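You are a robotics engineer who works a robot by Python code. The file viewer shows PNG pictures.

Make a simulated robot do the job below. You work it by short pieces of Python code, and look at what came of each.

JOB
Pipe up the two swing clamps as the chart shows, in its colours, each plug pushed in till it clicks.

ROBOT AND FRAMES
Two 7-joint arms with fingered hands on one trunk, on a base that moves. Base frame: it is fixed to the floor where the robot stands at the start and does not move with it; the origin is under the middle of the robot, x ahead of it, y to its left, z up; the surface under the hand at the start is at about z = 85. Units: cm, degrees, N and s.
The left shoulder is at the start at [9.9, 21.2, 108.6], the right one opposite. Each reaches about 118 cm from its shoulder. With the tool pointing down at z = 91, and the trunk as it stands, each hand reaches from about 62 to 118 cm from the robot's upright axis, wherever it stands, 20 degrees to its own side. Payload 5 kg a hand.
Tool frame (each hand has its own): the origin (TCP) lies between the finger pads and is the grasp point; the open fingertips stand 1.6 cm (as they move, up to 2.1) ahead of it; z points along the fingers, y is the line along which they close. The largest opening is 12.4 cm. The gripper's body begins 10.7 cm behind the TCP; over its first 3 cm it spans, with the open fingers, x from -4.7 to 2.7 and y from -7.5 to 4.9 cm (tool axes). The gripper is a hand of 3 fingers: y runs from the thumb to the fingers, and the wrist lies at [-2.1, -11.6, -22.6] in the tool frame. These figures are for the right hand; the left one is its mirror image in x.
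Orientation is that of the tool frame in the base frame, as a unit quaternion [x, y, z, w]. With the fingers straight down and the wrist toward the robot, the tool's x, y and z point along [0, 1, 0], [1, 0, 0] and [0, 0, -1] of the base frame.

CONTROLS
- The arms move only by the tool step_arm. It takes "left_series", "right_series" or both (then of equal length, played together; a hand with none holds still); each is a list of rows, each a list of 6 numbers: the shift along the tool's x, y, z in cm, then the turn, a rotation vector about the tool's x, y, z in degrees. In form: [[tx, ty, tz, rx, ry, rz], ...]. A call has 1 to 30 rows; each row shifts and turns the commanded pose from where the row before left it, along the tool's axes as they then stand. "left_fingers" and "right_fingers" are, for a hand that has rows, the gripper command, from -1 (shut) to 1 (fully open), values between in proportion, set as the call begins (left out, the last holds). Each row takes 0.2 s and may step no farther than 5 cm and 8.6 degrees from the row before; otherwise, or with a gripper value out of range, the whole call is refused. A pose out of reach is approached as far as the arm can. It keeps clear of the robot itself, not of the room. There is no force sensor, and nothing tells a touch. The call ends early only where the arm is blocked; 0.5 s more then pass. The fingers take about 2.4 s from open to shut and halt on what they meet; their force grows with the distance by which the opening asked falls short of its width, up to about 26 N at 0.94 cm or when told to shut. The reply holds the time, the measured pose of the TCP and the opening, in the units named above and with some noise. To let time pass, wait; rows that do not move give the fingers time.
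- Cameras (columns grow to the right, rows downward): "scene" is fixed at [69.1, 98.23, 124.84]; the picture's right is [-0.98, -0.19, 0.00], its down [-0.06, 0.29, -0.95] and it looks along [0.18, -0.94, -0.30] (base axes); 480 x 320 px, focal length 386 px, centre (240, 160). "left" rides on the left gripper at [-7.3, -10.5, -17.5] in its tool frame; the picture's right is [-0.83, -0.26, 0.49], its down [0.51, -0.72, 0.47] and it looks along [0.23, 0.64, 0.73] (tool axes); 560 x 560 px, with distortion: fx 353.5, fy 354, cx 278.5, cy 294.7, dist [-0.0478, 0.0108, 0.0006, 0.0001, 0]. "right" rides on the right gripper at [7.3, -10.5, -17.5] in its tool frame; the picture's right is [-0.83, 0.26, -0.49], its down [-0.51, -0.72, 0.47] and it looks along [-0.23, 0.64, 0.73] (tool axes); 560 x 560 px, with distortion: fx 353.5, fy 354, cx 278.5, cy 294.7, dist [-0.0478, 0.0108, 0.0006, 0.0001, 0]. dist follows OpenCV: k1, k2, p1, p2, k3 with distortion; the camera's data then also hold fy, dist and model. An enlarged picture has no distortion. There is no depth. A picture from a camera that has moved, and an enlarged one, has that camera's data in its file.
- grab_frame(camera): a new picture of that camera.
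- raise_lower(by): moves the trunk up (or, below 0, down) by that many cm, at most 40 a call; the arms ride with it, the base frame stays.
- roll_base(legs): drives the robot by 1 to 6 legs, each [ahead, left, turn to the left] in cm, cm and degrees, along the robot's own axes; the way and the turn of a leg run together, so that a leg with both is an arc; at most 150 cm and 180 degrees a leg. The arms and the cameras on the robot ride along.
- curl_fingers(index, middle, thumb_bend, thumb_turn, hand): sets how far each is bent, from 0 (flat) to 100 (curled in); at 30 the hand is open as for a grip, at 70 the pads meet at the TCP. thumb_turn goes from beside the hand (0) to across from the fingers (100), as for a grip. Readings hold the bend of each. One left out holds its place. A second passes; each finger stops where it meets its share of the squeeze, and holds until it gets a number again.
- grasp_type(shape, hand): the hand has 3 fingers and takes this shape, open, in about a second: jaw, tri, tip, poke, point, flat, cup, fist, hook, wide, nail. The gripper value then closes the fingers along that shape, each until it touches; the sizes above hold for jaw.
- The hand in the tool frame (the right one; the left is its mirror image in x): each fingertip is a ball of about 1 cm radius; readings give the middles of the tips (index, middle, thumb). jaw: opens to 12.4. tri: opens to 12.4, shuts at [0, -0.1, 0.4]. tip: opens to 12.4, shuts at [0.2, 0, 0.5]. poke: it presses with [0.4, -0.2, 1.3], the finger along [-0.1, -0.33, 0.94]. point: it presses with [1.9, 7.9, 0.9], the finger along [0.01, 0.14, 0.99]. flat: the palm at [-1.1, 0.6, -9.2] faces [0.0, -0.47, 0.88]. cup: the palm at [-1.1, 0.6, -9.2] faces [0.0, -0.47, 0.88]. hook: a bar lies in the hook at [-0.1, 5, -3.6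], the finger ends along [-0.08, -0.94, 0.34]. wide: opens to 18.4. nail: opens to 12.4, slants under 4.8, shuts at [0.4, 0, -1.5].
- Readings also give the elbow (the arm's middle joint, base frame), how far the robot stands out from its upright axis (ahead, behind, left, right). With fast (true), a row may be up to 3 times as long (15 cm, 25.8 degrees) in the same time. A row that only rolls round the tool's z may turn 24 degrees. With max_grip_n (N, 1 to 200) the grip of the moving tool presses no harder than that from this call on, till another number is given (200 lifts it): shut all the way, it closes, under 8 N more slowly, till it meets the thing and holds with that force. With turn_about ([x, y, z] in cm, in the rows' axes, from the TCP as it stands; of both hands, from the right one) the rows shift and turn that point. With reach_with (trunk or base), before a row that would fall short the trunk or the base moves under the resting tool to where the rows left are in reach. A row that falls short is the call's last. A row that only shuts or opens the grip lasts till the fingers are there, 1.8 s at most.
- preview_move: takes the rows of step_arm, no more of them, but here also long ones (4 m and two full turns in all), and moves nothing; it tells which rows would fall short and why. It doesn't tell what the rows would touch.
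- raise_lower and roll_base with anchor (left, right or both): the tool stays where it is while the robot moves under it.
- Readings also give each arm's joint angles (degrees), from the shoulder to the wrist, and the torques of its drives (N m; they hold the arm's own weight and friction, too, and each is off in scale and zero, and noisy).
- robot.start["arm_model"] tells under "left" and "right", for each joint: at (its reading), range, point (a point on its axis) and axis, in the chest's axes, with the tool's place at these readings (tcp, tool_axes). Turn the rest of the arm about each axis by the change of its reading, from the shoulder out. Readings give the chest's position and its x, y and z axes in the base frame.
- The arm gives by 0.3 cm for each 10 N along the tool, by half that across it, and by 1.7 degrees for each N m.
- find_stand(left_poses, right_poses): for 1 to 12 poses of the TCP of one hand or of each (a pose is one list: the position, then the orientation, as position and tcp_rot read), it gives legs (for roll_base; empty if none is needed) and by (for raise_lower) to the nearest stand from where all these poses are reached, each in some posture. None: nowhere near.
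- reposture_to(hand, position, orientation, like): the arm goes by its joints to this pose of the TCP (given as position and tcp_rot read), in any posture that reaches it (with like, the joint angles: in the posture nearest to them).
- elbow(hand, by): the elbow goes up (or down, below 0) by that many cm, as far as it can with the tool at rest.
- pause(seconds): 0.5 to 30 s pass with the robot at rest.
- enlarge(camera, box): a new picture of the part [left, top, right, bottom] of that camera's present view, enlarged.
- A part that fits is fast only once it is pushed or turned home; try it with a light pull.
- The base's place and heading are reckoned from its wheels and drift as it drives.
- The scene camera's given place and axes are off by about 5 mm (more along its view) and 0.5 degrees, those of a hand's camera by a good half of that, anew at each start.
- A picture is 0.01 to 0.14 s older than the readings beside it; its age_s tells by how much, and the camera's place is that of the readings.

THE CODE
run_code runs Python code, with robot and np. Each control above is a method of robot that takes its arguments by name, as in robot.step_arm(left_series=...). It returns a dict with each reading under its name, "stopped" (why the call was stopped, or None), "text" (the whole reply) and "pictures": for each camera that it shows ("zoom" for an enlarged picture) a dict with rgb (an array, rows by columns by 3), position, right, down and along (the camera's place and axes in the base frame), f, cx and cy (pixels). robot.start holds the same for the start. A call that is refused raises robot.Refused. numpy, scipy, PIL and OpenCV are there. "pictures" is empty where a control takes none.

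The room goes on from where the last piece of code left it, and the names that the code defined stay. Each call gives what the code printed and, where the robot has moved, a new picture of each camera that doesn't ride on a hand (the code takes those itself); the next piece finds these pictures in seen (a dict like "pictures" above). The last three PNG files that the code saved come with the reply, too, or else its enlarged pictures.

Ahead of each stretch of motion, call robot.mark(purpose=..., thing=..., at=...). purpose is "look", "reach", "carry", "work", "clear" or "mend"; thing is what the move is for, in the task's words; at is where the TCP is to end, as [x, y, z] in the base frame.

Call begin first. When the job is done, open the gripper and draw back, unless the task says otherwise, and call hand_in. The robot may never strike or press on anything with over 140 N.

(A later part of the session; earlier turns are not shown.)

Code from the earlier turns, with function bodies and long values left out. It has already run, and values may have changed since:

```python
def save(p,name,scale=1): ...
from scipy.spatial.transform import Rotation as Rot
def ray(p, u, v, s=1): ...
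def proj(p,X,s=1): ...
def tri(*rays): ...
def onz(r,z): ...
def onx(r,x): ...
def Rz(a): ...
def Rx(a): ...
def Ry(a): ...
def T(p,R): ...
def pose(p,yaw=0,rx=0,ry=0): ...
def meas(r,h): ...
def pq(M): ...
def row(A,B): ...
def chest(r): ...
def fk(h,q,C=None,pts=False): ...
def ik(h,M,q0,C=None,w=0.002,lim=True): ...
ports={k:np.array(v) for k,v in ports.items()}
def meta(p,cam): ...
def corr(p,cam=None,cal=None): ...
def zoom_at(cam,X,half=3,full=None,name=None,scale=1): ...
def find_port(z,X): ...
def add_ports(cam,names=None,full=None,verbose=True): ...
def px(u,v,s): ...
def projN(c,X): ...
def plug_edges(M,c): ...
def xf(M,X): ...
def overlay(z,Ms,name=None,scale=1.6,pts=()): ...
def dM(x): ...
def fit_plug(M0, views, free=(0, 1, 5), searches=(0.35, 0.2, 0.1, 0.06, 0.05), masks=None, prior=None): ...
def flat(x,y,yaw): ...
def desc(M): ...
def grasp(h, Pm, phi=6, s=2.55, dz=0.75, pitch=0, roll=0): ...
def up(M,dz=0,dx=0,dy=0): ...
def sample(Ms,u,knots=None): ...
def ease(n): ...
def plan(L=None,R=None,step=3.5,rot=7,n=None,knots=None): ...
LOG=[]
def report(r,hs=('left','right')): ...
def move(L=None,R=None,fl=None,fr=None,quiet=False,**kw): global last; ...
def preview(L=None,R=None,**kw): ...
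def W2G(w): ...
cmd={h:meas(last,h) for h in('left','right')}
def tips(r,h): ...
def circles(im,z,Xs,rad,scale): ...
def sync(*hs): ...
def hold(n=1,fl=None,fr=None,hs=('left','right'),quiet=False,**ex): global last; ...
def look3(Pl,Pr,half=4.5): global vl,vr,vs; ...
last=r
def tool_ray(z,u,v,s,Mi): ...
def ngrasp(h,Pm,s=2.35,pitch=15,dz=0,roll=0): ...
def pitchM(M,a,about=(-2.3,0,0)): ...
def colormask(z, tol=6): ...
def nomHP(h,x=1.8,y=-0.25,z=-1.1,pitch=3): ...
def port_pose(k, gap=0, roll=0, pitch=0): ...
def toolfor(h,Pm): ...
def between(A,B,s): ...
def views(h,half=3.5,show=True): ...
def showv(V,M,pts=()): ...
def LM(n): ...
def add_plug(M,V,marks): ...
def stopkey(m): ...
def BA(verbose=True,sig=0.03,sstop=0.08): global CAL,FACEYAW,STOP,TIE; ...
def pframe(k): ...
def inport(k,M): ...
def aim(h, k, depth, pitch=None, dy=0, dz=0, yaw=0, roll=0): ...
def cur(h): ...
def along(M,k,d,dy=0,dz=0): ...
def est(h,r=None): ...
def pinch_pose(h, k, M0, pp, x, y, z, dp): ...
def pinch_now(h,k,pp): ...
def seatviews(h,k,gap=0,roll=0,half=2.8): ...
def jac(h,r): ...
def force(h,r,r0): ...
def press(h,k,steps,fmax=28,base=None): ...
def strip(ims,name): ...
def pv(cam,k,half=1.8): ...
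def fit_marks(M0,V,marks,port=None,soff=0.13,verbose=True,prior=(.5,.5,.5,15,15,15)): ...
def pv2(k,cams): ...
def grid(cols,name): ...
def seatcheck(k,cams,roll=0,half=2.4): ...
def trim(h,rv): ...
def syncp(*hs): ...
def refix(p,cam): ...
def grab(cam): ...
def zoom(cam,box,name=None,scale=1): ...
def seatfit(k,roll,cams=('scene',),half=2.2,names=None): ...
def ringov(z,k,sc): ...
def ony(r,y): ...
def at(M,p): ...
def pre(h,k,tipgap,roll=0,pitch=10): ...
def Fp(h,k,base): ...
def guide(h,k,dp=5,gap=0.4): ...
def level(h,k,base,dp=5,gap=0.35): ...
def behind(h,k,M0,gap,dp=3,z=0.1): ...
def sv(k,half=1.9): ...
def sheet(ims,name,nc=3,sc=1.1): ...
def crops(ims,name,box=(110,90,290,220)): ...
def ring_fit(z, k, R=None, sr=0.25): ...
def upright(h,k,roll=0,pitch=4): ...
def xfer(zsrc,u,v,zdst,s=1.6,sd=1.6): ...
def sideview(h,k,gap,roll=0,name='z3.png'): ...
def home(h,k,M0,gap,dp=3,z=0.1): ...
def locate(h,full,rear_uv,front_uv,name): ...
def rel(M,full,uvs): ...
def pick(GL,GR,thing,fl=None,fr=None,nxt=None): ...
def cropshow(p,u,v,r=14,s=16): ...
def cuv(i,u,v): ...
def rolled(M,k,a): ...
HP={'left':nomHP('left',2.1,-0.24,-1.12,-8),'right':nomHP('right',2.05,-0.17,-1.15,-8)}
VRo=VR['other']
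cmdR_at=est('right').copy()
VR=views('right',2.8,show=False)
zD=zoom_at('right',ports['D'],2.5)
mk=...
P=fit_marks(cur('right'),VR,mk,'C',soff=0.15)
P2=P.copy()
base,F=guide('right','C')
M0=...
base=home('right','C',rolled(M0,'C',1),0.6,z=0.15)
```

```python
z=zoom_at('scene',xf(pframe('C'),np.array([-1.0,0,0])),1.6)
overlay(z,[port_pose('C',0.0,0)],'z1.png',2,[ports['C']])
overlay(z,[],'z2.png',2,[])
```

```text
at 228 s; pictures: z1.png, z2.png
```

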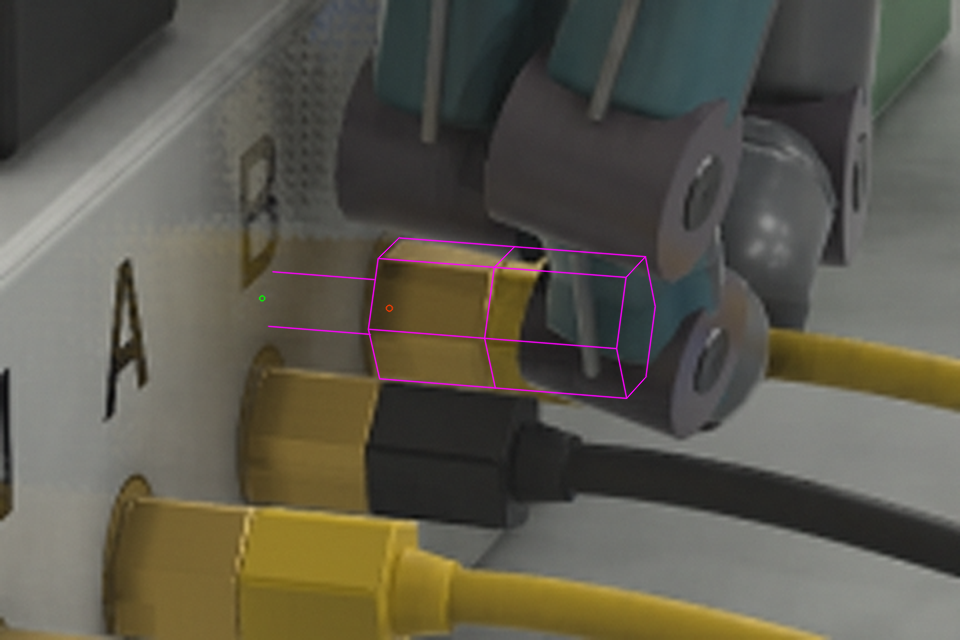

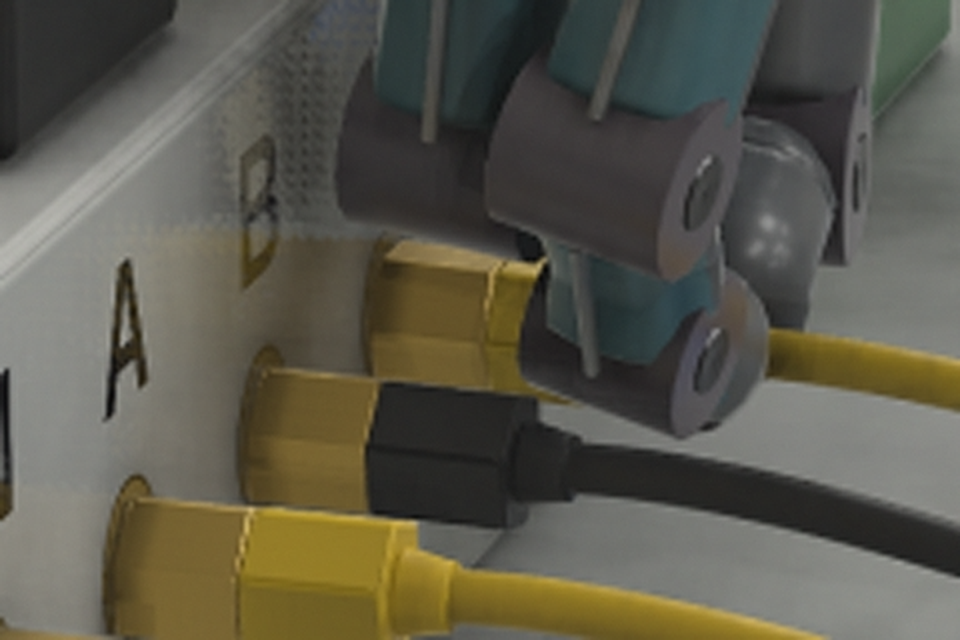

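```python
Mr=flat(55.6,-30,-94)
z=zoom_at('scene',xf(Mr,np.array([-1.5,0,0])),5);overlay(z,[Mr],'z1.png',2)
FL=grab('left');save(FL,'z2.png',1.6) if False else None
overlay(FL,[flat(60.8,41.3,85)],'z2.png',1.6)
A=along(up(cmd['right'],3.5),'C',-0.8)
for pitch in (10,):
  for dx in (-1.5,0):
    G=ngrasp('right',Mr,s=2.25,pitch=pitch);H=up(G,7,dx=dx)
    print(pitch,dx,preview(None,[A,up(between(A,H,0.5),3),H,G],step=4.5,rot=8)[:900]);print()
```

```text
10 -1.5 right hand would fall short: row 16, 17 (row 16: joint 4 at its end (1 is at the shoulder); short by 1.3 cm and 2.0 degrees; the last pose is in reach with the trunk moved by 5.0 cm; with reach_with the robot looks for a place from which the rows are in reach)
right fingertips at the last pose, as now bent (base frame): [[56.8, -27.5, 85.8], [55.6, -28.4, 91.6], [54.8, -27.5, 86.1]]

10 0 right hand would fall short: row 18 (row 18: joint 4 at its end (1 is at the shoulder); short by 3.0 cm and 0.0 degrees; the last pose is in reach with the trunk moved by 5.0 cm; with reach_with the robot looks for a place from which the rows are in reach)
right fingertips at the last pose, as now bent (base frame): [[56.8, -27.6, 85.7], [55.6, -28.4, 91.6], [54.8, -27.6, 86.1]]
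at 228 s; pictures: scene, z1.png, z2.png
```

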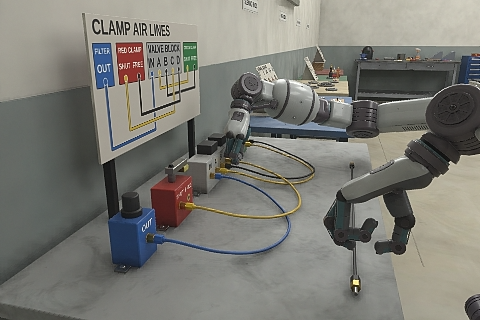

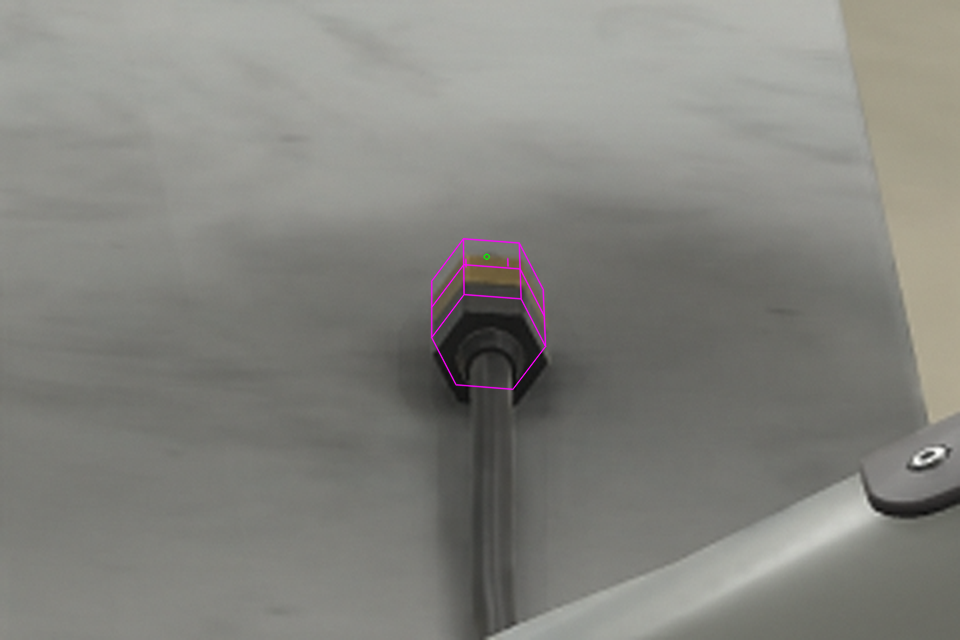

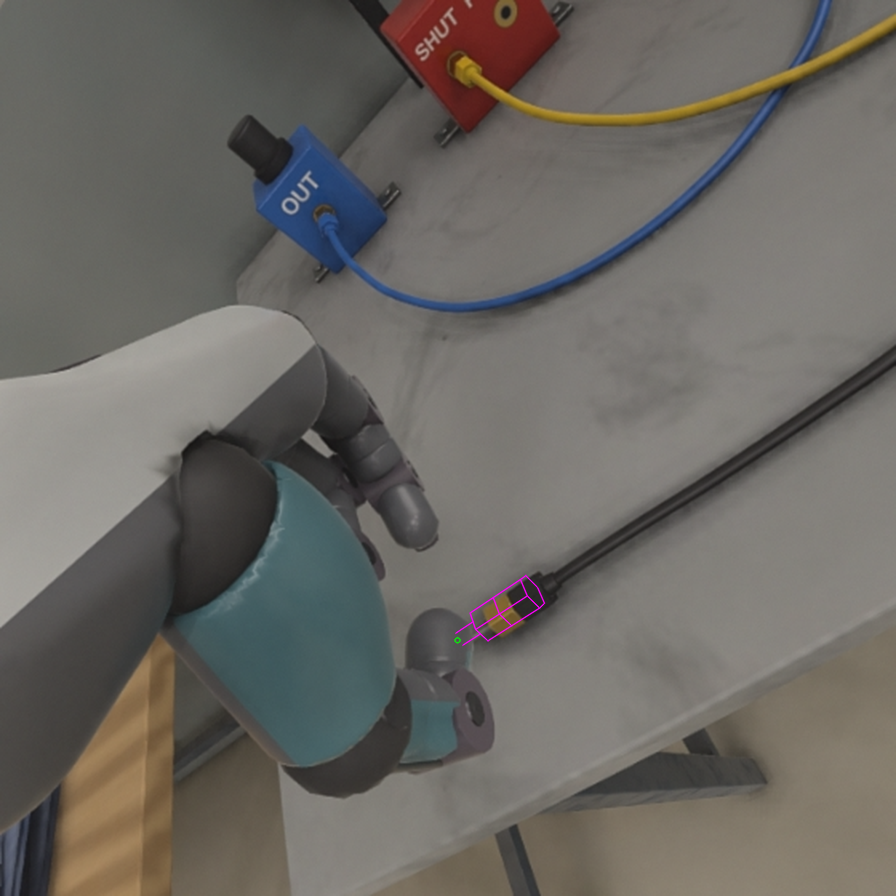

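```python
Mr=flat(55.6,-29.1,-94)
def pl(M): return [float(v) for v in M[:3,3]]+[float(v) for v in Rot.from_matrix(M[:3,:3]).as_quat()]
GR=ngrasp('right',Mr,s=2.25,pitch=10);GL=ngrasp('left',flat(60.8,40.6,85),s=2.35,pitch=10)
sav={h:HP[h].copy() for h in HP}
HP['left']=nomHP('left',2.1,-0.24,-1.12,-8);HP['right']=nomHP('right',2.05,-0.17,-1.15,-8)
Lp=[pl(GL),pl(up(GL,7,dx=-1.5)),pl(pre('left','RF',-1.5,15))]
for dx in (0,-1,-2,-3):
    Rp=[pl(up(GR,0,dx=dx)),pl(up(GR,7,dx=dx)),pl(pre('right','D',-1.5,3))]
    r=robot.find_stand(left_poses=Lp,right_poses=Rp);print(dx,r['text'][:400])
HP.update(sav)
print({k:last[k] for k in last if 'chest' in k})
print(robot.start['arm_model']['right']['joints'][3] if 'joints' in robot.start['arm_model']['right'] else robot.start['arm_model']['right'])
```

```text
0 legs: [[15.0, -30.0, 0.0], [0.0, 0.0, -15.0]]
by: 0.0
-1 legs: [[15.0, -30.0, 0.0], [0.0, 0.0, -15.0]]
by: 0.0
-2 legs: [[22.5, -30.0, 0.0], [0.0, 0.0, -15.0]]
by: 20.0
-3 legs: [[22.5, -30.0, 0.0], [0.0, 0.0, -15.0]]
by: 20.0
{'chest position': [8.27, 0.07, 109.93], 'chest axes': [[0.8083, 0.0001, -0.5888], [-0.0001, 1.0, 0.0], [0.5888, 0.0001, 0.8083]]}
{'at': [120.49, 51.38, -42.53, 107.29, -111.5, 107.54, -138.27], 'range': [[-66.0, 170.0], [-23.0, 147.0], [-147.0, 147.0], [2.0, 144.0], [-164.0, 164.0], [-115.0, 115.0], [-172.0, 172.0]], 'point': [[2.0, -12.8, 0.0], [2.0, -21.17, 0.0], [9.72, -32.39, 4.54], [28.02, -57.04, 18.39], [28.79, -50.29, 31.29], [26.32, -31.22, 54.36], [31.58, -31.22, 52.77]], 'axis': [[0.0, -1.0, 0.0], [0.5073, 0.0, -0.8618], [0.5379, -0.7813, 0.3167], [-0.8391, -0.46, 0.2903], [-0.0824, 0.6351, 0.7681], [-0.1928, 0.746, -0.6375], [0.9572, -0.0001, -0.2896]], 'slides': [False, False, False, False, False, False, False], 'tcp': [48.97, -29.09, 42.99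], 'tool_axes': [[0.0, 1.0, -0.0004], [0.8073, 0.0003, 0.5902], [0.5902, -0.0003, -0.8073]]}
at 228 s; pictures: scene
```

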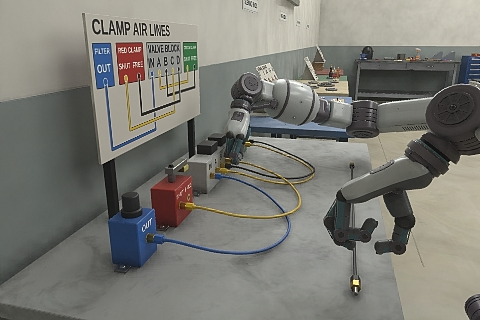

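```python
am=robot.start['arm_model']['right'];Pn=np.array(am['point']);Ax=np.array(am['axis']);q0=np.array(am['at'])
def dsw(q4):
    R=Rot.from_rotvec(Ax[3]*np.radians(q4-q0[3])).as_matrix();w=Pn[3]+R@(Pn[5]-Pn[3]);return np.linalg.norm(w-Pn[1])
print([(q,round(dsw(q),1)) for q in (2,10,20,30,40,130,135,140,142,144)])
def sh(h,r=None):
    r=r or last;return np.array(r['chest position'])+np.array(r['chest axes']).T@np.array([2,21.17 if h=='left' else -21.17,0])
Tl=np.eye(4);Tl[:3,:3]=np.array(am['tool_axes']).T;Tl[:3,3]=am['tcp'];wt=xf(np.linalg.inv(Tl),Pn[5]);print('wrist in tool',wt,sh('right'))
def dist(h,M): return np.linalg.norm(xf(M,wt*np.array([-1 if h=='left' else 1,1,1]))-sh(h))
print('now',dist('right',est('right')),last['right_joint_angles'] if 'right_joint_angles' in last else [k for k in last], dist('left',est('left')))
for p in (0,10,15,20,25):
    print(p,[(ro,round(dist('right',ngrasp('right',Mr,s=2.25,pitch=p,roll=ro)),1),round(dist('right',up(ngrasp('right',Mr,s=2.25,pitch=p,roll=ro),7)),1)) for ro in (-6,-3,0,3,6)])
print([ (l['chest position']) for l in LOG[::25]])
```

```text
[(2, np.float64(92.1)), (10, np.float64(92.3)), (20, np.float64(91.9)), (30, np.float64(90.7)), (40, np.float64(88.9)), (130, np.float64(45.5)), (135, np.float64(42.0)), (140, np.float64(38.4)), (142, np.float64(36.9)), (144, np.float64(35.4))]
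wrist in tool [ -2.13 -11.57 -22.54] [  9.89 -21.1  108.75]
now 81.22843278561896 ['stopped', 'text', 'time_s', 'left_position', 'left_tcp_rot', 'left_gripper_width', 'left_shape', 'left_bend', 'left_fingertips', 'left_joint angles', 'left_joint torques', 'left_elbow', 'right_position', 'right_tcp_rot', 'right_gripper_width', 'right_shape', 'right_bend', 'right_fingertips', 'right_joint angles', 'right_joint torques', 'right_elbow', "right joints allow a turn about the tool's z of", 'trunk travel left (down, up)', 'robot x, y, heading', 'stands out', 'chest position', 'chest axes', 'pictures'] 42.25979267071343
0 [(-6, np.float64(33.2), np.float64(33.3)), (-3, np.float64(34.2), np.float64(34.4)), (0, np.float64(35.2), np.float64(35.6)), (3, np.float64(36.3), np.float64(36.8)), (6, np.float64(37.5), np.float64(38.0))]
10 [(-6, np.float64(32.8), np.float64(33.0)), (-3, np.float64(33.8), np.float64(34.1)), (0, np.float64(34.9), np.float64(35.3)), (3, np.float64(36.0), np.float64(36.5)), (6, np.float64(37.1), np.float64(37.7))]
15 [(-6, np.float64(32.8), np.float64(32.9)), (-3, np.float64(33.8), np.float64(34.0)), (0, np.float64(34.9), np.float64(35.2)), (3, np.float64(36.0), np.float64(36.4)), (6, np.float64(37.1), np.float64(37.6))]
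20 [(-6, np.float64(32.9), np.float64(32.9)), (-3, np.float64(33.9), np.float64(34.1)), (0, np.float64(35.0), np.float64(35.2)), (3, np.float64(36.1), np.float64(36.4)), (6, np.float64(37.2), np.float64(37.7))]
25 [(-6, np.float64(33.1), np.float64(33.0)), (-3, np.float64(34.1), np.float64(34.2)), (0, np.float64(35.2), np.float64(35.3)), (3, np.float64(36.3), np.float64(36.6)), (6, np.float64(37.4), np.float64(37.8))]
[[8.41, -0.01, 109.71], [8.33, 0.02, 109.65], [8.13, 0.03, 109.75], [8.25, 0.02, 109.59], [8.21, -0.06, 110.04]]
at 228 s; pictures: none, as the robot has not moved
```

```python
A=along(up(cmd['right'],3.5),'C',-0.8)
for ro in (2,3,4,5):
    G=ngrasp('right',Mr,s=2.25,pitch=10,roll=ro);H=up(G,7,dx=0)
    print(ro,preview(None,[A,up(between(A,H,0.5),3),H,up(G,-0.3)],step=4.5,rot=8)[:500]);print()
```

```text
2 every row is in reach
right fingertips at the last pose, as now bent (base frame): [[56.8, -26.6, 85.4], [55.8, -27.5, 91.3], [54.8, -26.6, 85.8]]

3 every row is in reach
right fingertips at the last pose, as now bent (base frame): [[56.8, -26.6, 85.4], [55.9, -27.5, 91.3], [54.8, -26.6, 85.8]]

4 every row is in reach
right fingertips at the last pose, as now bent (base frame): [[56.8, -26.6, 85.4], [56.0, -27.5, 91.3], [54.8, -26.6, 85.9]]

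5 every row is in reach
right fingertips at the last pose, as now bent (base frame): [[56.8, -26.7, 85.3], [56.1, -27.5, 91.3], [54.8, -26.6, 85.8]]
at 228 s; pictures: scene
```

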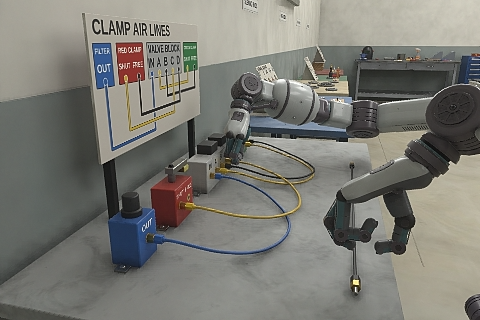

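```python
G=ngrasp('right',Mr,s=2.25,pitch=10,roll=3);H=up(G,7,dx=0)
robot.mark(purpose='clear',thing='yellow tube plug in port C',at=[float(v) for v in H[:3,3]])
move(R=[along(cmd['right'],'C',0.3)],n=3,fr=W2G(2.5),quiet=True)
A=along(up(cmd['right'],3.5),'C',-0.8)
move(R=[A],step=1.5,rot=7,quiet=True)
robot.mark(purpose='reach',thing='second black tube, right plug',at=[float(v) for v in H[:3,3]])
move(R=[up(between(A,H,0.5),3),H],step=3.5,rot=7,fr=W2G(2.8))
syncp()
M,vs_=seatfit('C',0);overlay(vs_[0],[M],'z3.png',2,[ports['C']])
FL=grab('left');FR=grab('right')
overlay(FL,[flat(60.8,40.6,85)],'z1.png',1.6);overlay(FR,[Mr],'z2.png',1.6)
```

```text
rows 15
right pos [ 55.84 -27.57  91.57] err [-0.06 -0.13  0.04] rot [ 0.06 -0.35 -0.1 ] w 2.71 tips [[0.42, 2.36, -1.45], [-1.34, -0.41, -5.61], [0.27, -2.58, -1.72]] q [104.4, 68.3, -55.5, 142.8, 59.9, -102.7, 65.1]
t 234.1 stopped None chest [8.29, 0.03, 109.86]
in C: tip [ 1.55 -0.   -0.03] front [ 0.    0.   -0.05] yaw -0.0 pitch 0.7 (147, 138)
at 234 s; pictures: scene, z3.png, z1.png, z2.png
```

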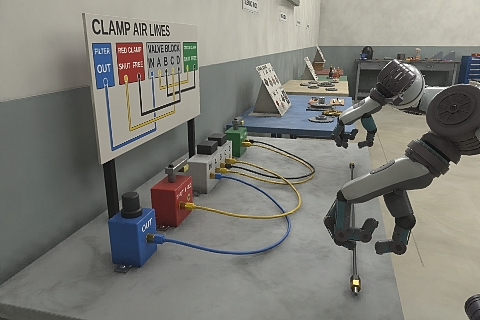

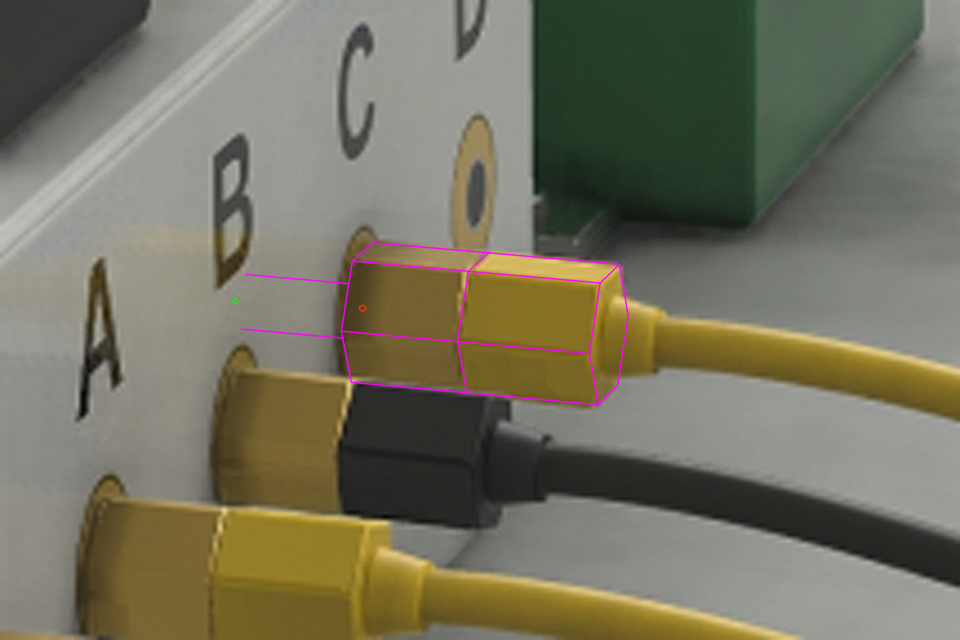

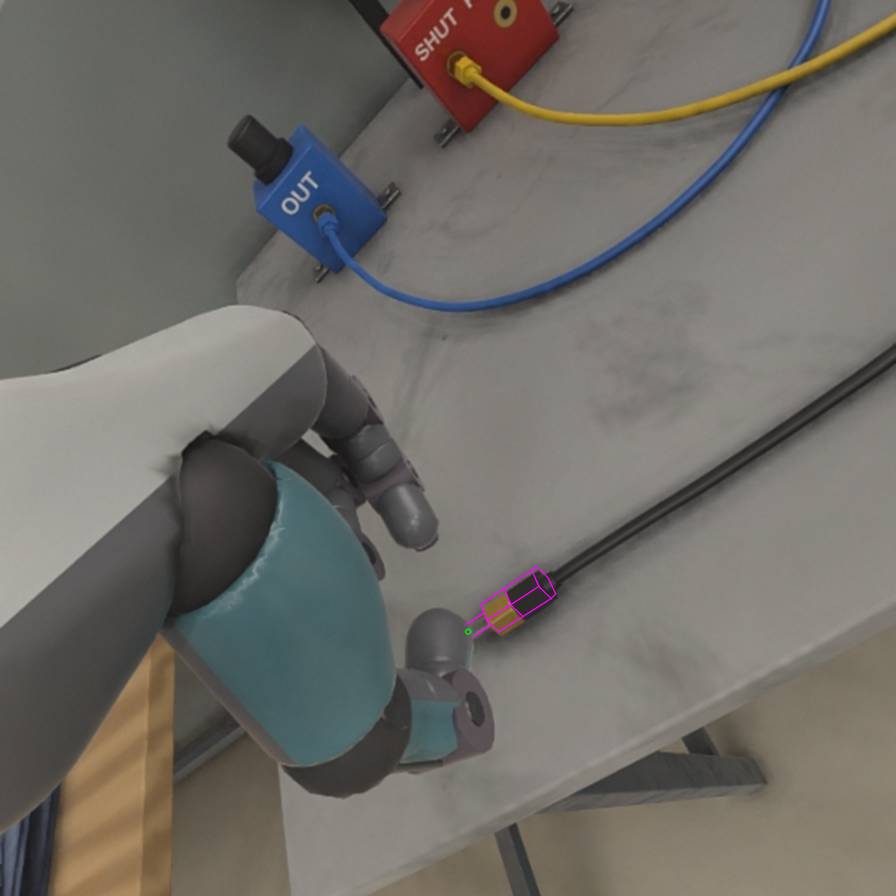

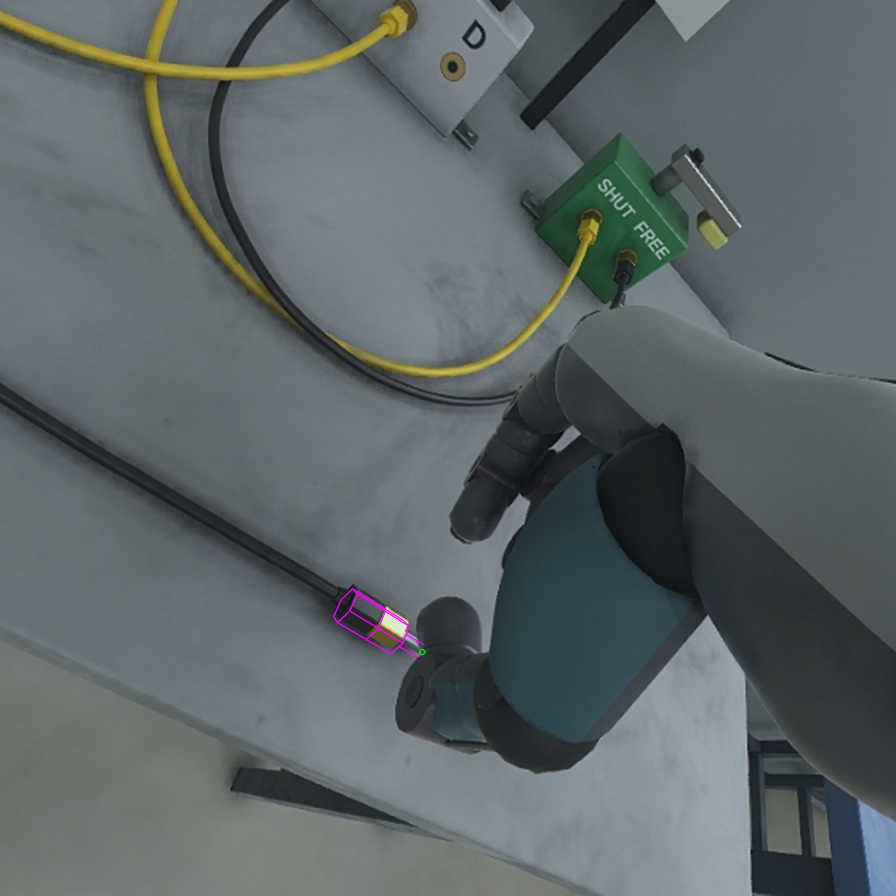

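```python
ML=locate('left',FL,(545,587),(490,622),'z1.png')
MR=locate('right',FR,(347,602),(401,637),'z2.png')
GL=ngrasp('left',ML,s=2.35,pitch=10);GR=ngrasp('right',MR,s=2.25,pitch=10,roll=3)
print(preview([GL],[GR]));print(dist('right',GR),np.linalg.norm(GL[:3,3]-GR[:3,3]))
```

```text
front [60.47 40.61 85.76] yaw 86.6 pitch 0.0 (127, 86)
front [ 55.75 -29.09  85.76] yaw -94.3 pitch 0.0 (154, 111)
every row is in reach
left fingertips at the last pose, as now bent (base frame): [[63.0, 38.0, 85.9], [60.2, 39.1, 90.5], [58.1, 38.4, 86.3]]
right fingertips at the last pose, as now bent (base frame): [[58.6, -27.0, 85.7], [56.0, -27.8, 90.2], [53.8, -26.7, 86.2]]
36.14567980444667 66.39787411850374
at 234 s; pictures: scene, z1.png, z2.png
```

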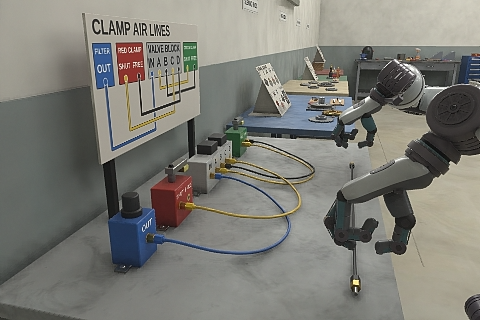

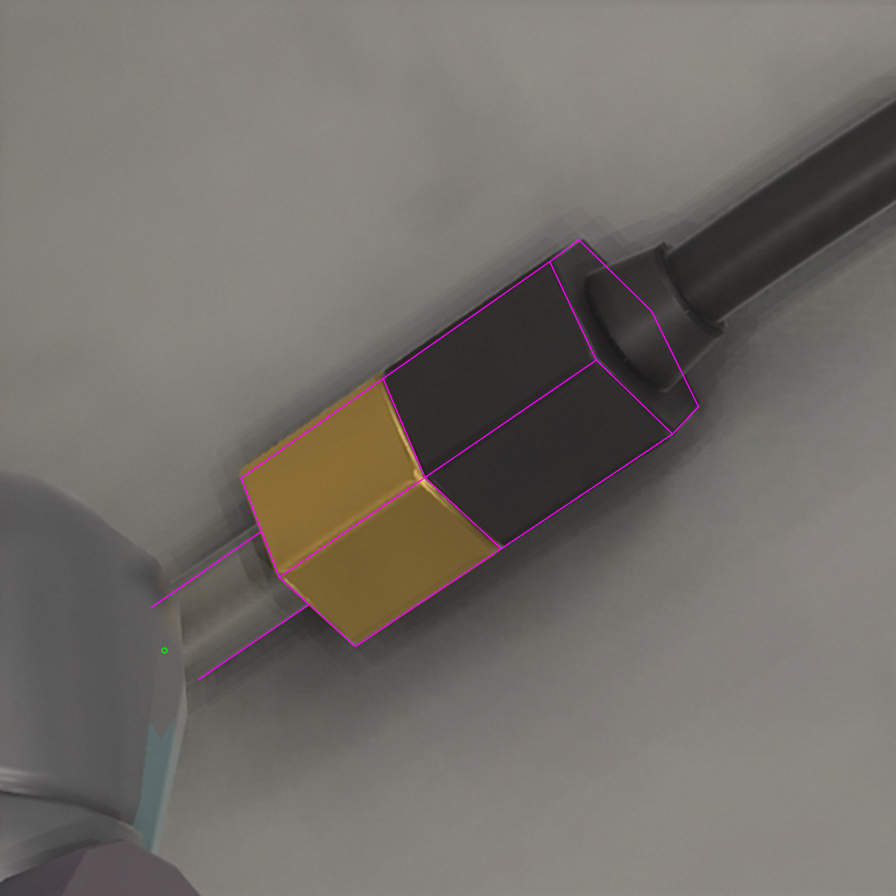

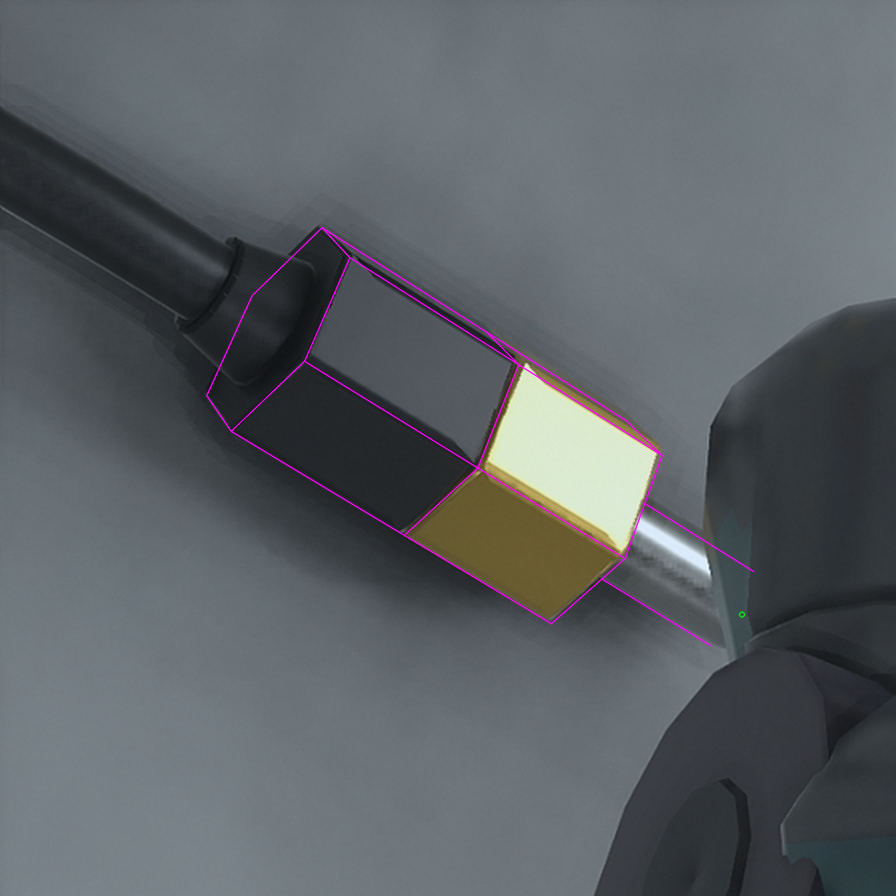

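```python
GR=ngrasp('right',MR,s=2.25,pitch=10,roll=3,dz=0.05)
pick(GL,GR,'second black tube',nxt=[92.0,17.5,88.0])
```

```text
down [(array([ 0.02, -0.13,  0.17]), array([ 0.76, -0.88, -2.58])), (array([-0.08, -0.03,  0.13]), array([ 2.24, -0.42, -5.05]))]
left pos [60.6  38.68 84.76] err [-0.01 -0.13  0.22] rot [-0.26  0.01 -0.35] w 1.21 tips [[-0.58, 1.46, -1.48], [1.3, -0.39, -6.75], [-0.31, -1.72, -1.71]] q [98.1, 84.9, -62.6, 134.2, 54.7, -71.8, 46.8]
right pos [ 56.03 -27.58  84.74] err [-0.03 -0.15  0.16] rot [ 0.06 -0.03  0.1 ] w 1.07 tips [[0.63, 1.35, -1.51], [-1.18, -0.35, -6.81], [0.27, -1.78, -1.66]] q [98.4, 69.2, -60.6, 143.0, 51.1, -97.5, 66.7]
t 238.9 stopped None chest [8.2, -0.01, 109.65]
rows 6
left pos [60.64 38.4  87.08] err [ 0.03 -0.16  0.14] rot [-0.26  0.01 -0.35] w 0.75 tips [[-0.56, 1.35, -1.45], [1.4, -0.47, -6.47], [-0.3, -1.72, -1.64]] q [99.6, 84.5, -60.5, 134.3, 57.4, -74.3, 45.8]
right pos [ 55.99 -27.13  86.91] err [-0.07  0.05 -0.07] rot [-0.1  -0.03  0.1 ] w 0.97 tips [[0.63, 1.35, -1.51], [-1.14, -0.42, -6.49], [0.23, -1.72, -1.69]] q [100.3, 68.5, -58.7, 143.1, 54.2, -99.8, 66.2]
t 240.4 stopped None chest [8.22, -0.02, 109.65]
at 240 s; pictures: scene, z1.png, z2.png
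```

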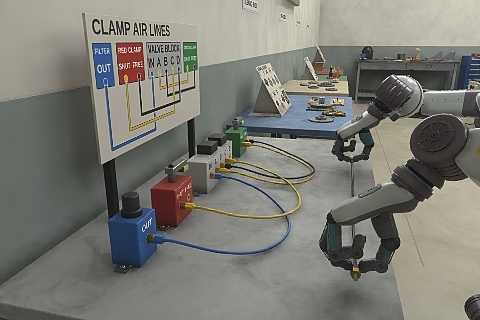

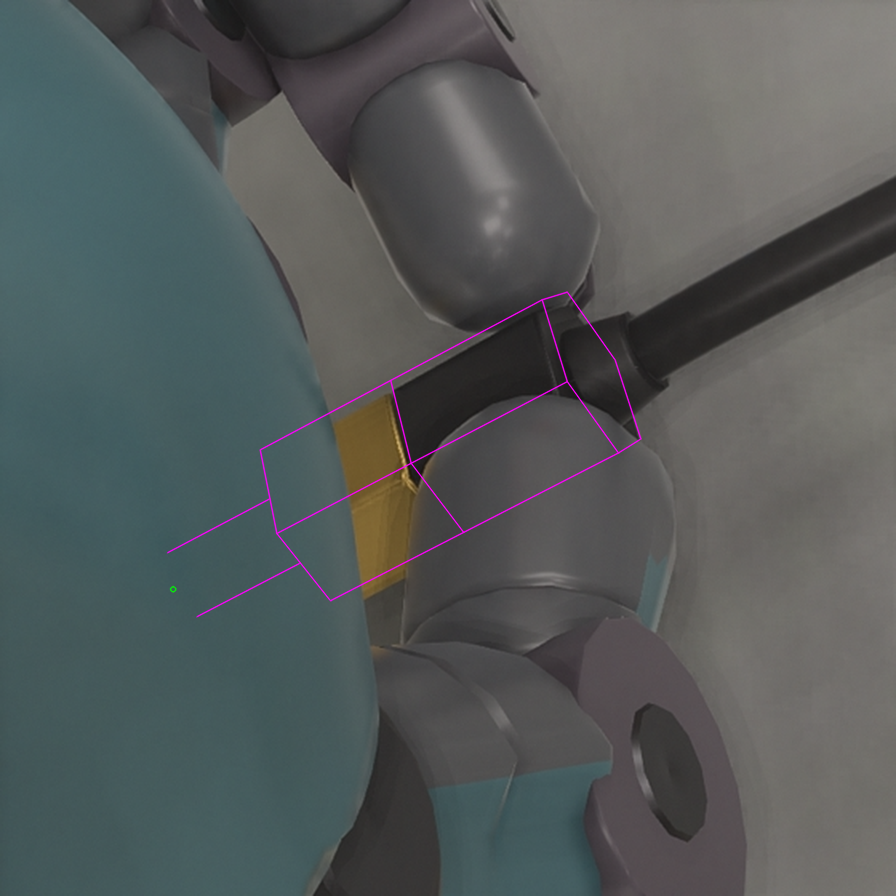

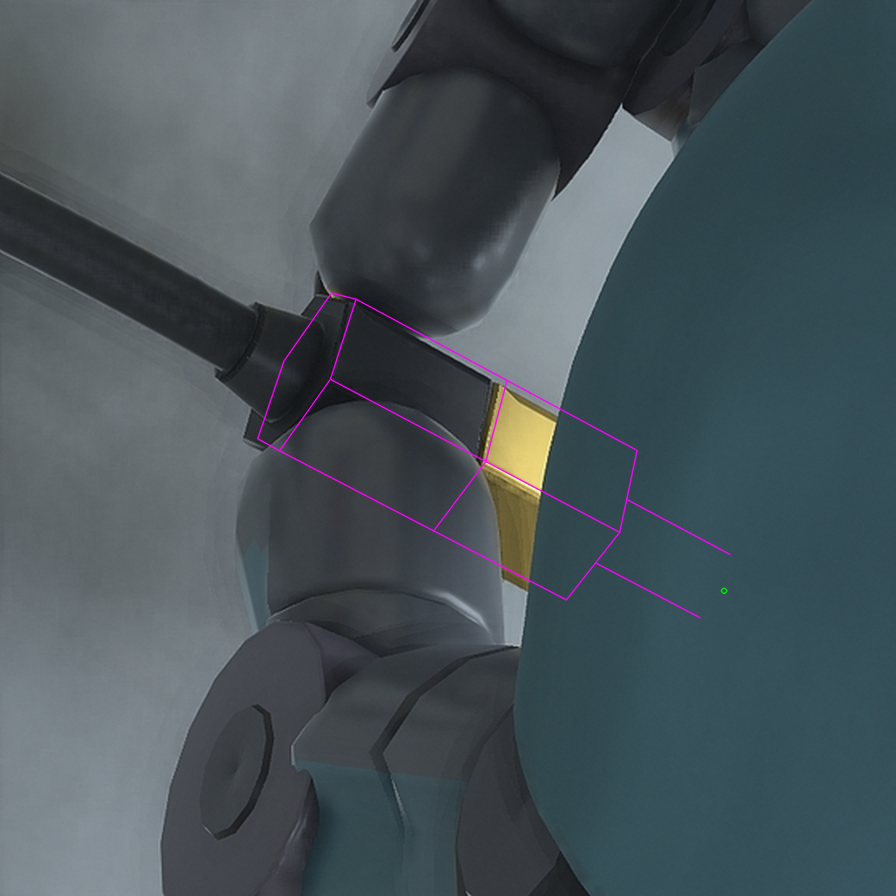

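```python
HP={'left':nomHP('left',2.1,-0.28,-1.05,-7),'right':nomHP('right',2.0,-0.16,-1.14,-8)}
A=pre('left','RF',1.3,15);B=pre('right','D',1.4,3);print(A[:3,3],B[:3,3])
L0_=cmd['left'].copy();R0_=cmd['right'].copy()
Lw=[at(L0_,[65.5,37.6,94]),at(between(L0_,A,0.12),[82,34,96.5]),at(between(L0_,A,0.6),[87,24.5,94.5]),up(A,2.8,dx=-0.7,dy=0.1),A]
Rw=[at(R0_,[61.5,-27.5,94]),at(between(R0_,B,0.12),[79.5,-29,96.5]),at(between(R0_,B,0.6),[84.8,-24,94.5]),up(B,2.6,dx=-0.7,dy=-0.3),B]
kn=[0,.14,.42,.68,.92,1]
rows,S=plan(Lw,Rw,knots=kn,step=3.6,rot=7);mx=max(np.linalg.norm(a[:3,3]-b[:3,3]) for a,b in zip(S['left'],S['right']));d0=np.linalg.norm(L0_[:3,3]-R0_[:3,3]);print(len(rows['left']),mx,d0)
pv=preview(Lw,Rw,knots=kn,step=3.6,rot=7);print(pv)
if pv.startswith('every row') and mx<d0+0.3:
    robot.mark(purpose='carry',thing='black tube to red FREE and valve D',at=list(map(float,A[:3,3])))
    r=move(Lw,Rw,knots=kn,step=3.6,rot=7,fl=-1,fr=-1,max_grip_n=12)
    syncp()
    VL=views('left',2.8,show=False);showv(VL,cur('left'),[ports['RF']])
```

```text
[92.08 17.5  88.08] [ 89.93 -17.36  88.08]
32 65.8990675476377 65.8990675476377
every row is in reach
left fingertips at the last pose, as now bent (base frame): [[91.2, 15.8, 90.5], [92.8, 16.1, 96.0], [91.6, 18.7, 91.5]]
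right fingertips at the last pose, as now bent (base frame): [[89.1, -16.2, 90.9], [90.6, -18.2, 95.8], [89.2, -19.2, 90.9]]
rows 32
left pos [92.26 17.46 88.12] err [ 0.18 -0.04  0.04] rot [ 0.09 -0.   -0.14] w 0.67 tips [[-0.61, 1.16, -1.46], [1.29, -0.34, -7.07], [-0.3, -1.72, -1.64]] q [116.2, 27.0, -62.4, 59.9, 88.6, -91.7, -61.6]
right pos [ 89.75 -17.31  88.23] err [-0.18  0.05  0.15] rot [-0.03  0.26 -0.2 ] w 0.6 tips [[0.55, 1.2, -1.41], [-1.22, -0.27, -7.04], [0.3, -1.73, -1.57]] q [108.6, 32.7, -52.9, 65.7, 98.4, -86.0, -59.2]
t 247.9 stopped None chest [8.27, -0.05, 109.93]
at 248 s; pictures: scene, z1.png, z2.png, z3.png
```

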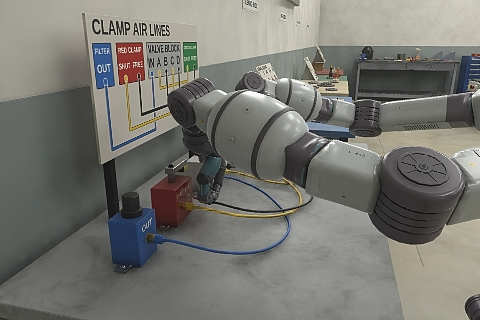

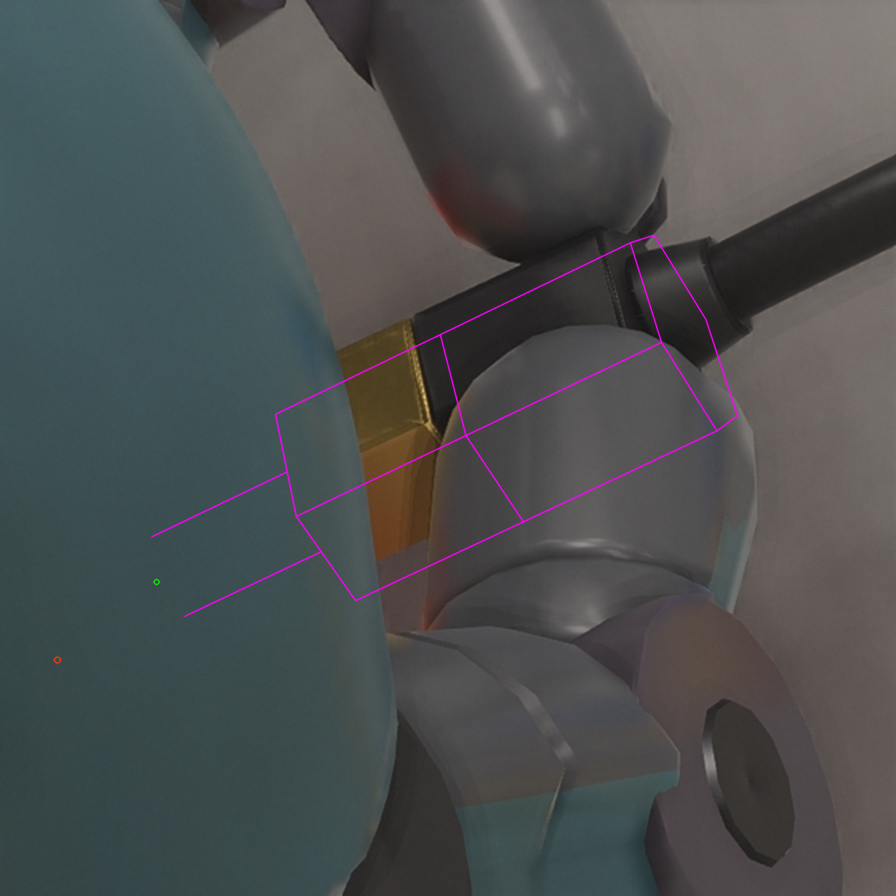

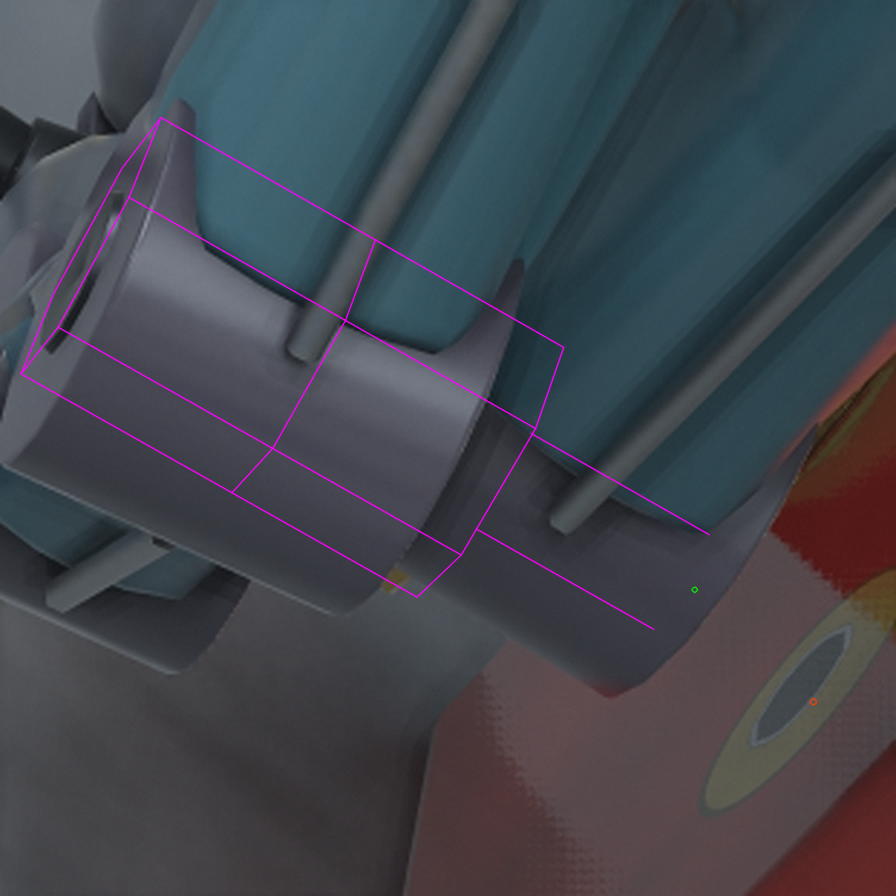

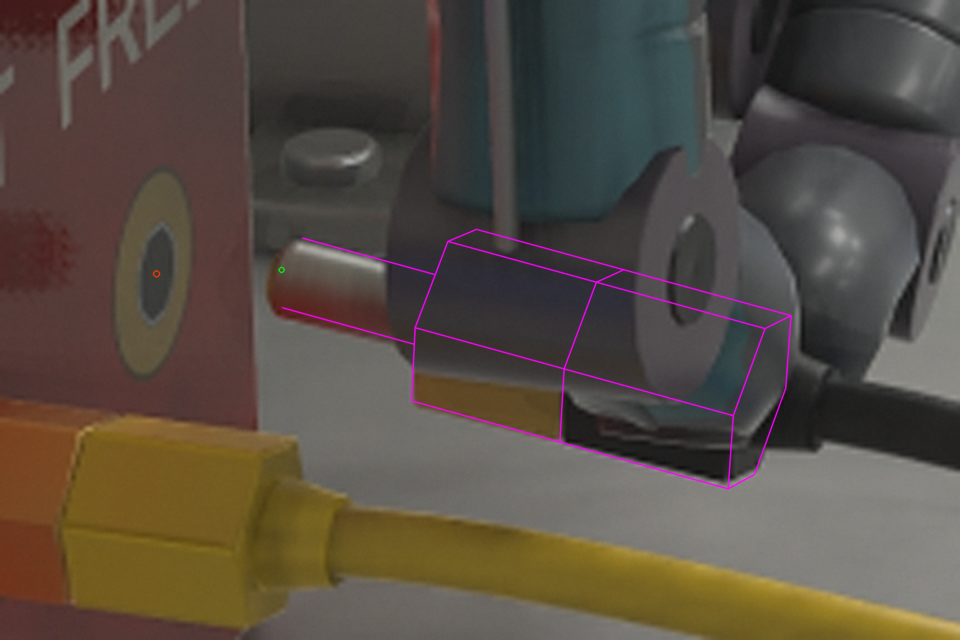

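```python
PRS,_=seatfit('RS',15) if False else (port_pose('RS',0.0,15),None)
zS=zoom_at('left',xf(PRS,np.array([-2,0,0])),3)
overlay(zS,[PRS],'z1.png',1.6,[ports['RS'],xf(PRS,LM('boot'))])
zo=zoom_at('right',xf(cur('left'),np.array([-2.5,0,0])),3.5)
overlay(zo,[cur('left')],'z2.png',1.6,[ports['RF'],xf(cur('left'),LM('boot'))])
```

```text
at 248 s; pictures: z1.png, z2.png
```

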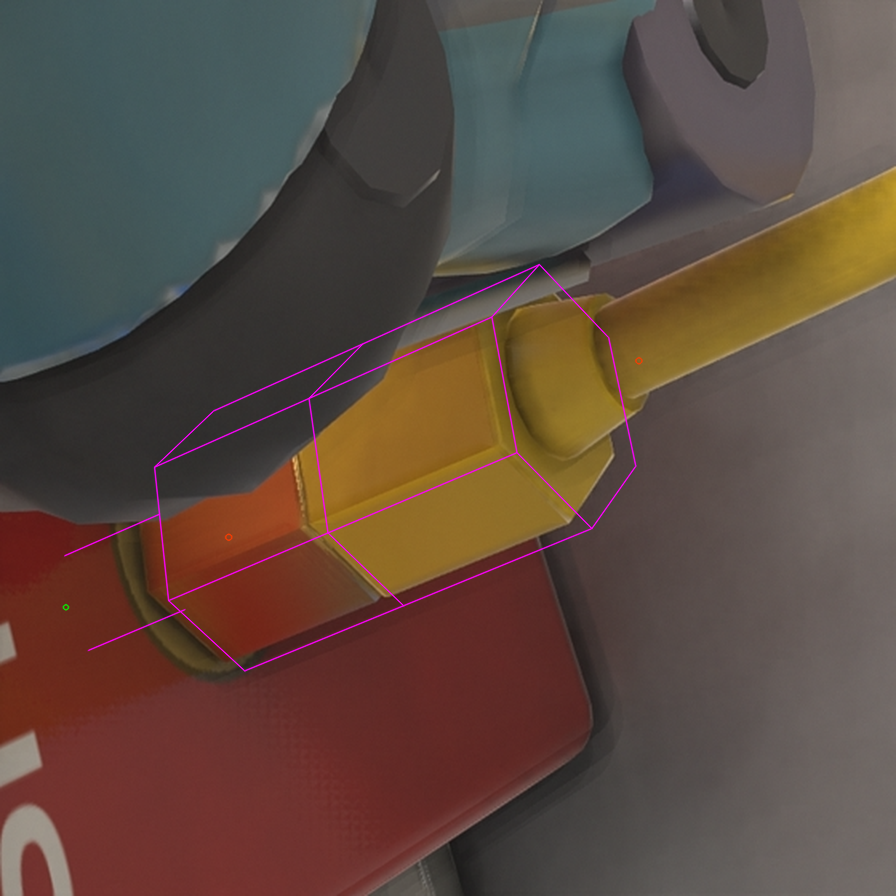

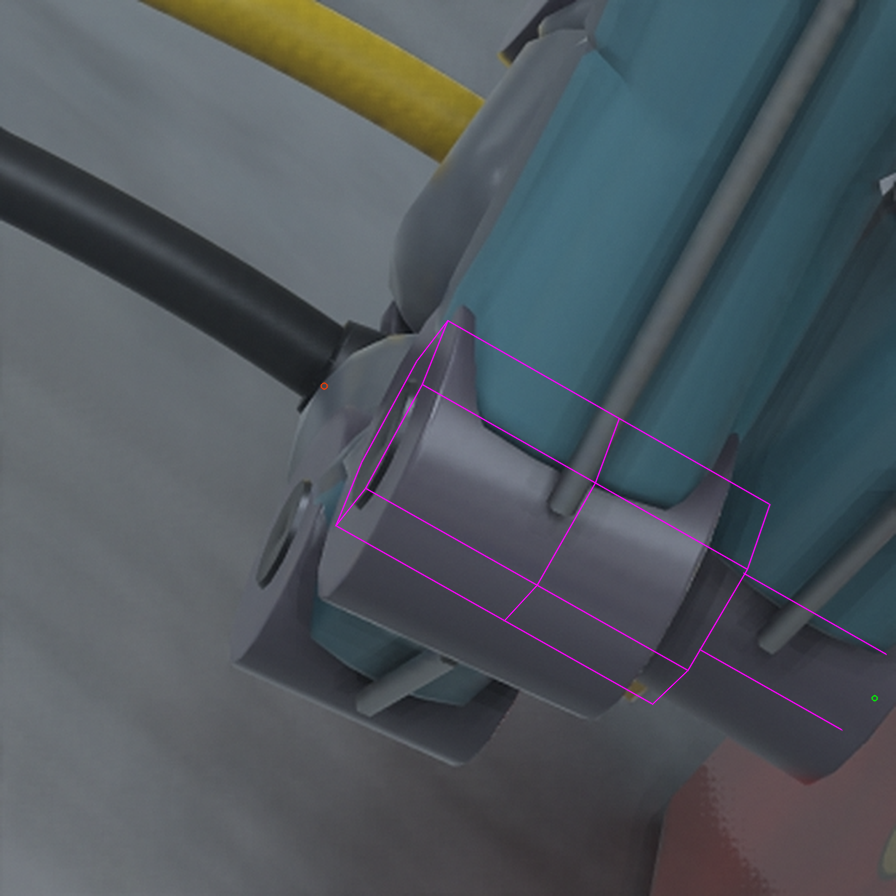

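```python
mk={'own':{'m2':(412,319),'m1':(433,424),'r2':(600,232),'boot':(731,282),'e2':(338,351),'e1':(360,450),'e0':(378,563),'e0b':(428,540),'RS':xfer(zS,207,529,VL['own'])},
    'scene':{'tip':(281,277),'boot':(827,410),'f5':(414,404),'m5':(562,441),'r5':(726,482),'RF':(155,274)},
    'other':{'RF':(800,685),'boot':xfer(zo,324,367,VL['other'])}}
P=fit_marks(cur('left'),VL,mk,'RF',soff=0.15)
print(np.linalg.inv(cmd['left'])@P)
showv(VL,P,[ports['RF']])
```

```text
in RF: tip [-1.09 -0.27 -0.03] front [-2.62 -0.24 -0.24] yaw -1.2 pitch 7.5
 res [-0.   0.2  0.1 -0.6 -0.1 -0.4 -0.1  0.3 -0.9 -1.3  0.8  0.7  0.   0.1  0.5 -0.7  0.7  0.1  0.1 -0.6 -0.  -0.3 -0.1 -0.4 -0.2  0.3 -0.2  0.4 -0.   0.1  0.1
 -0.2  0.2  0.2 -0.4 -0.2 -0.7  0.6  0.   0.1 -0.1  0.1  0.   0.1 -0.1]
 offs {'own': array([ 0.08, -0.1 ,  0.1 ]), 'scene': array([ 0.,  0., -0.]), 'other': array([-0.11,  0.08,  0.  ])} sd [0.02 0.03 0.02 2.62 0.58 0.75]
[[ 1.    0.03 -0.09  2.13]
 [ 0.03 -1.    0.   -0.17]
 [-0.09 -0.   -1.   -1.01]
 [ 0.    0.    0.    1.  ]]
at 248 s; pictures: z1.png, z2.png, z3.png
```

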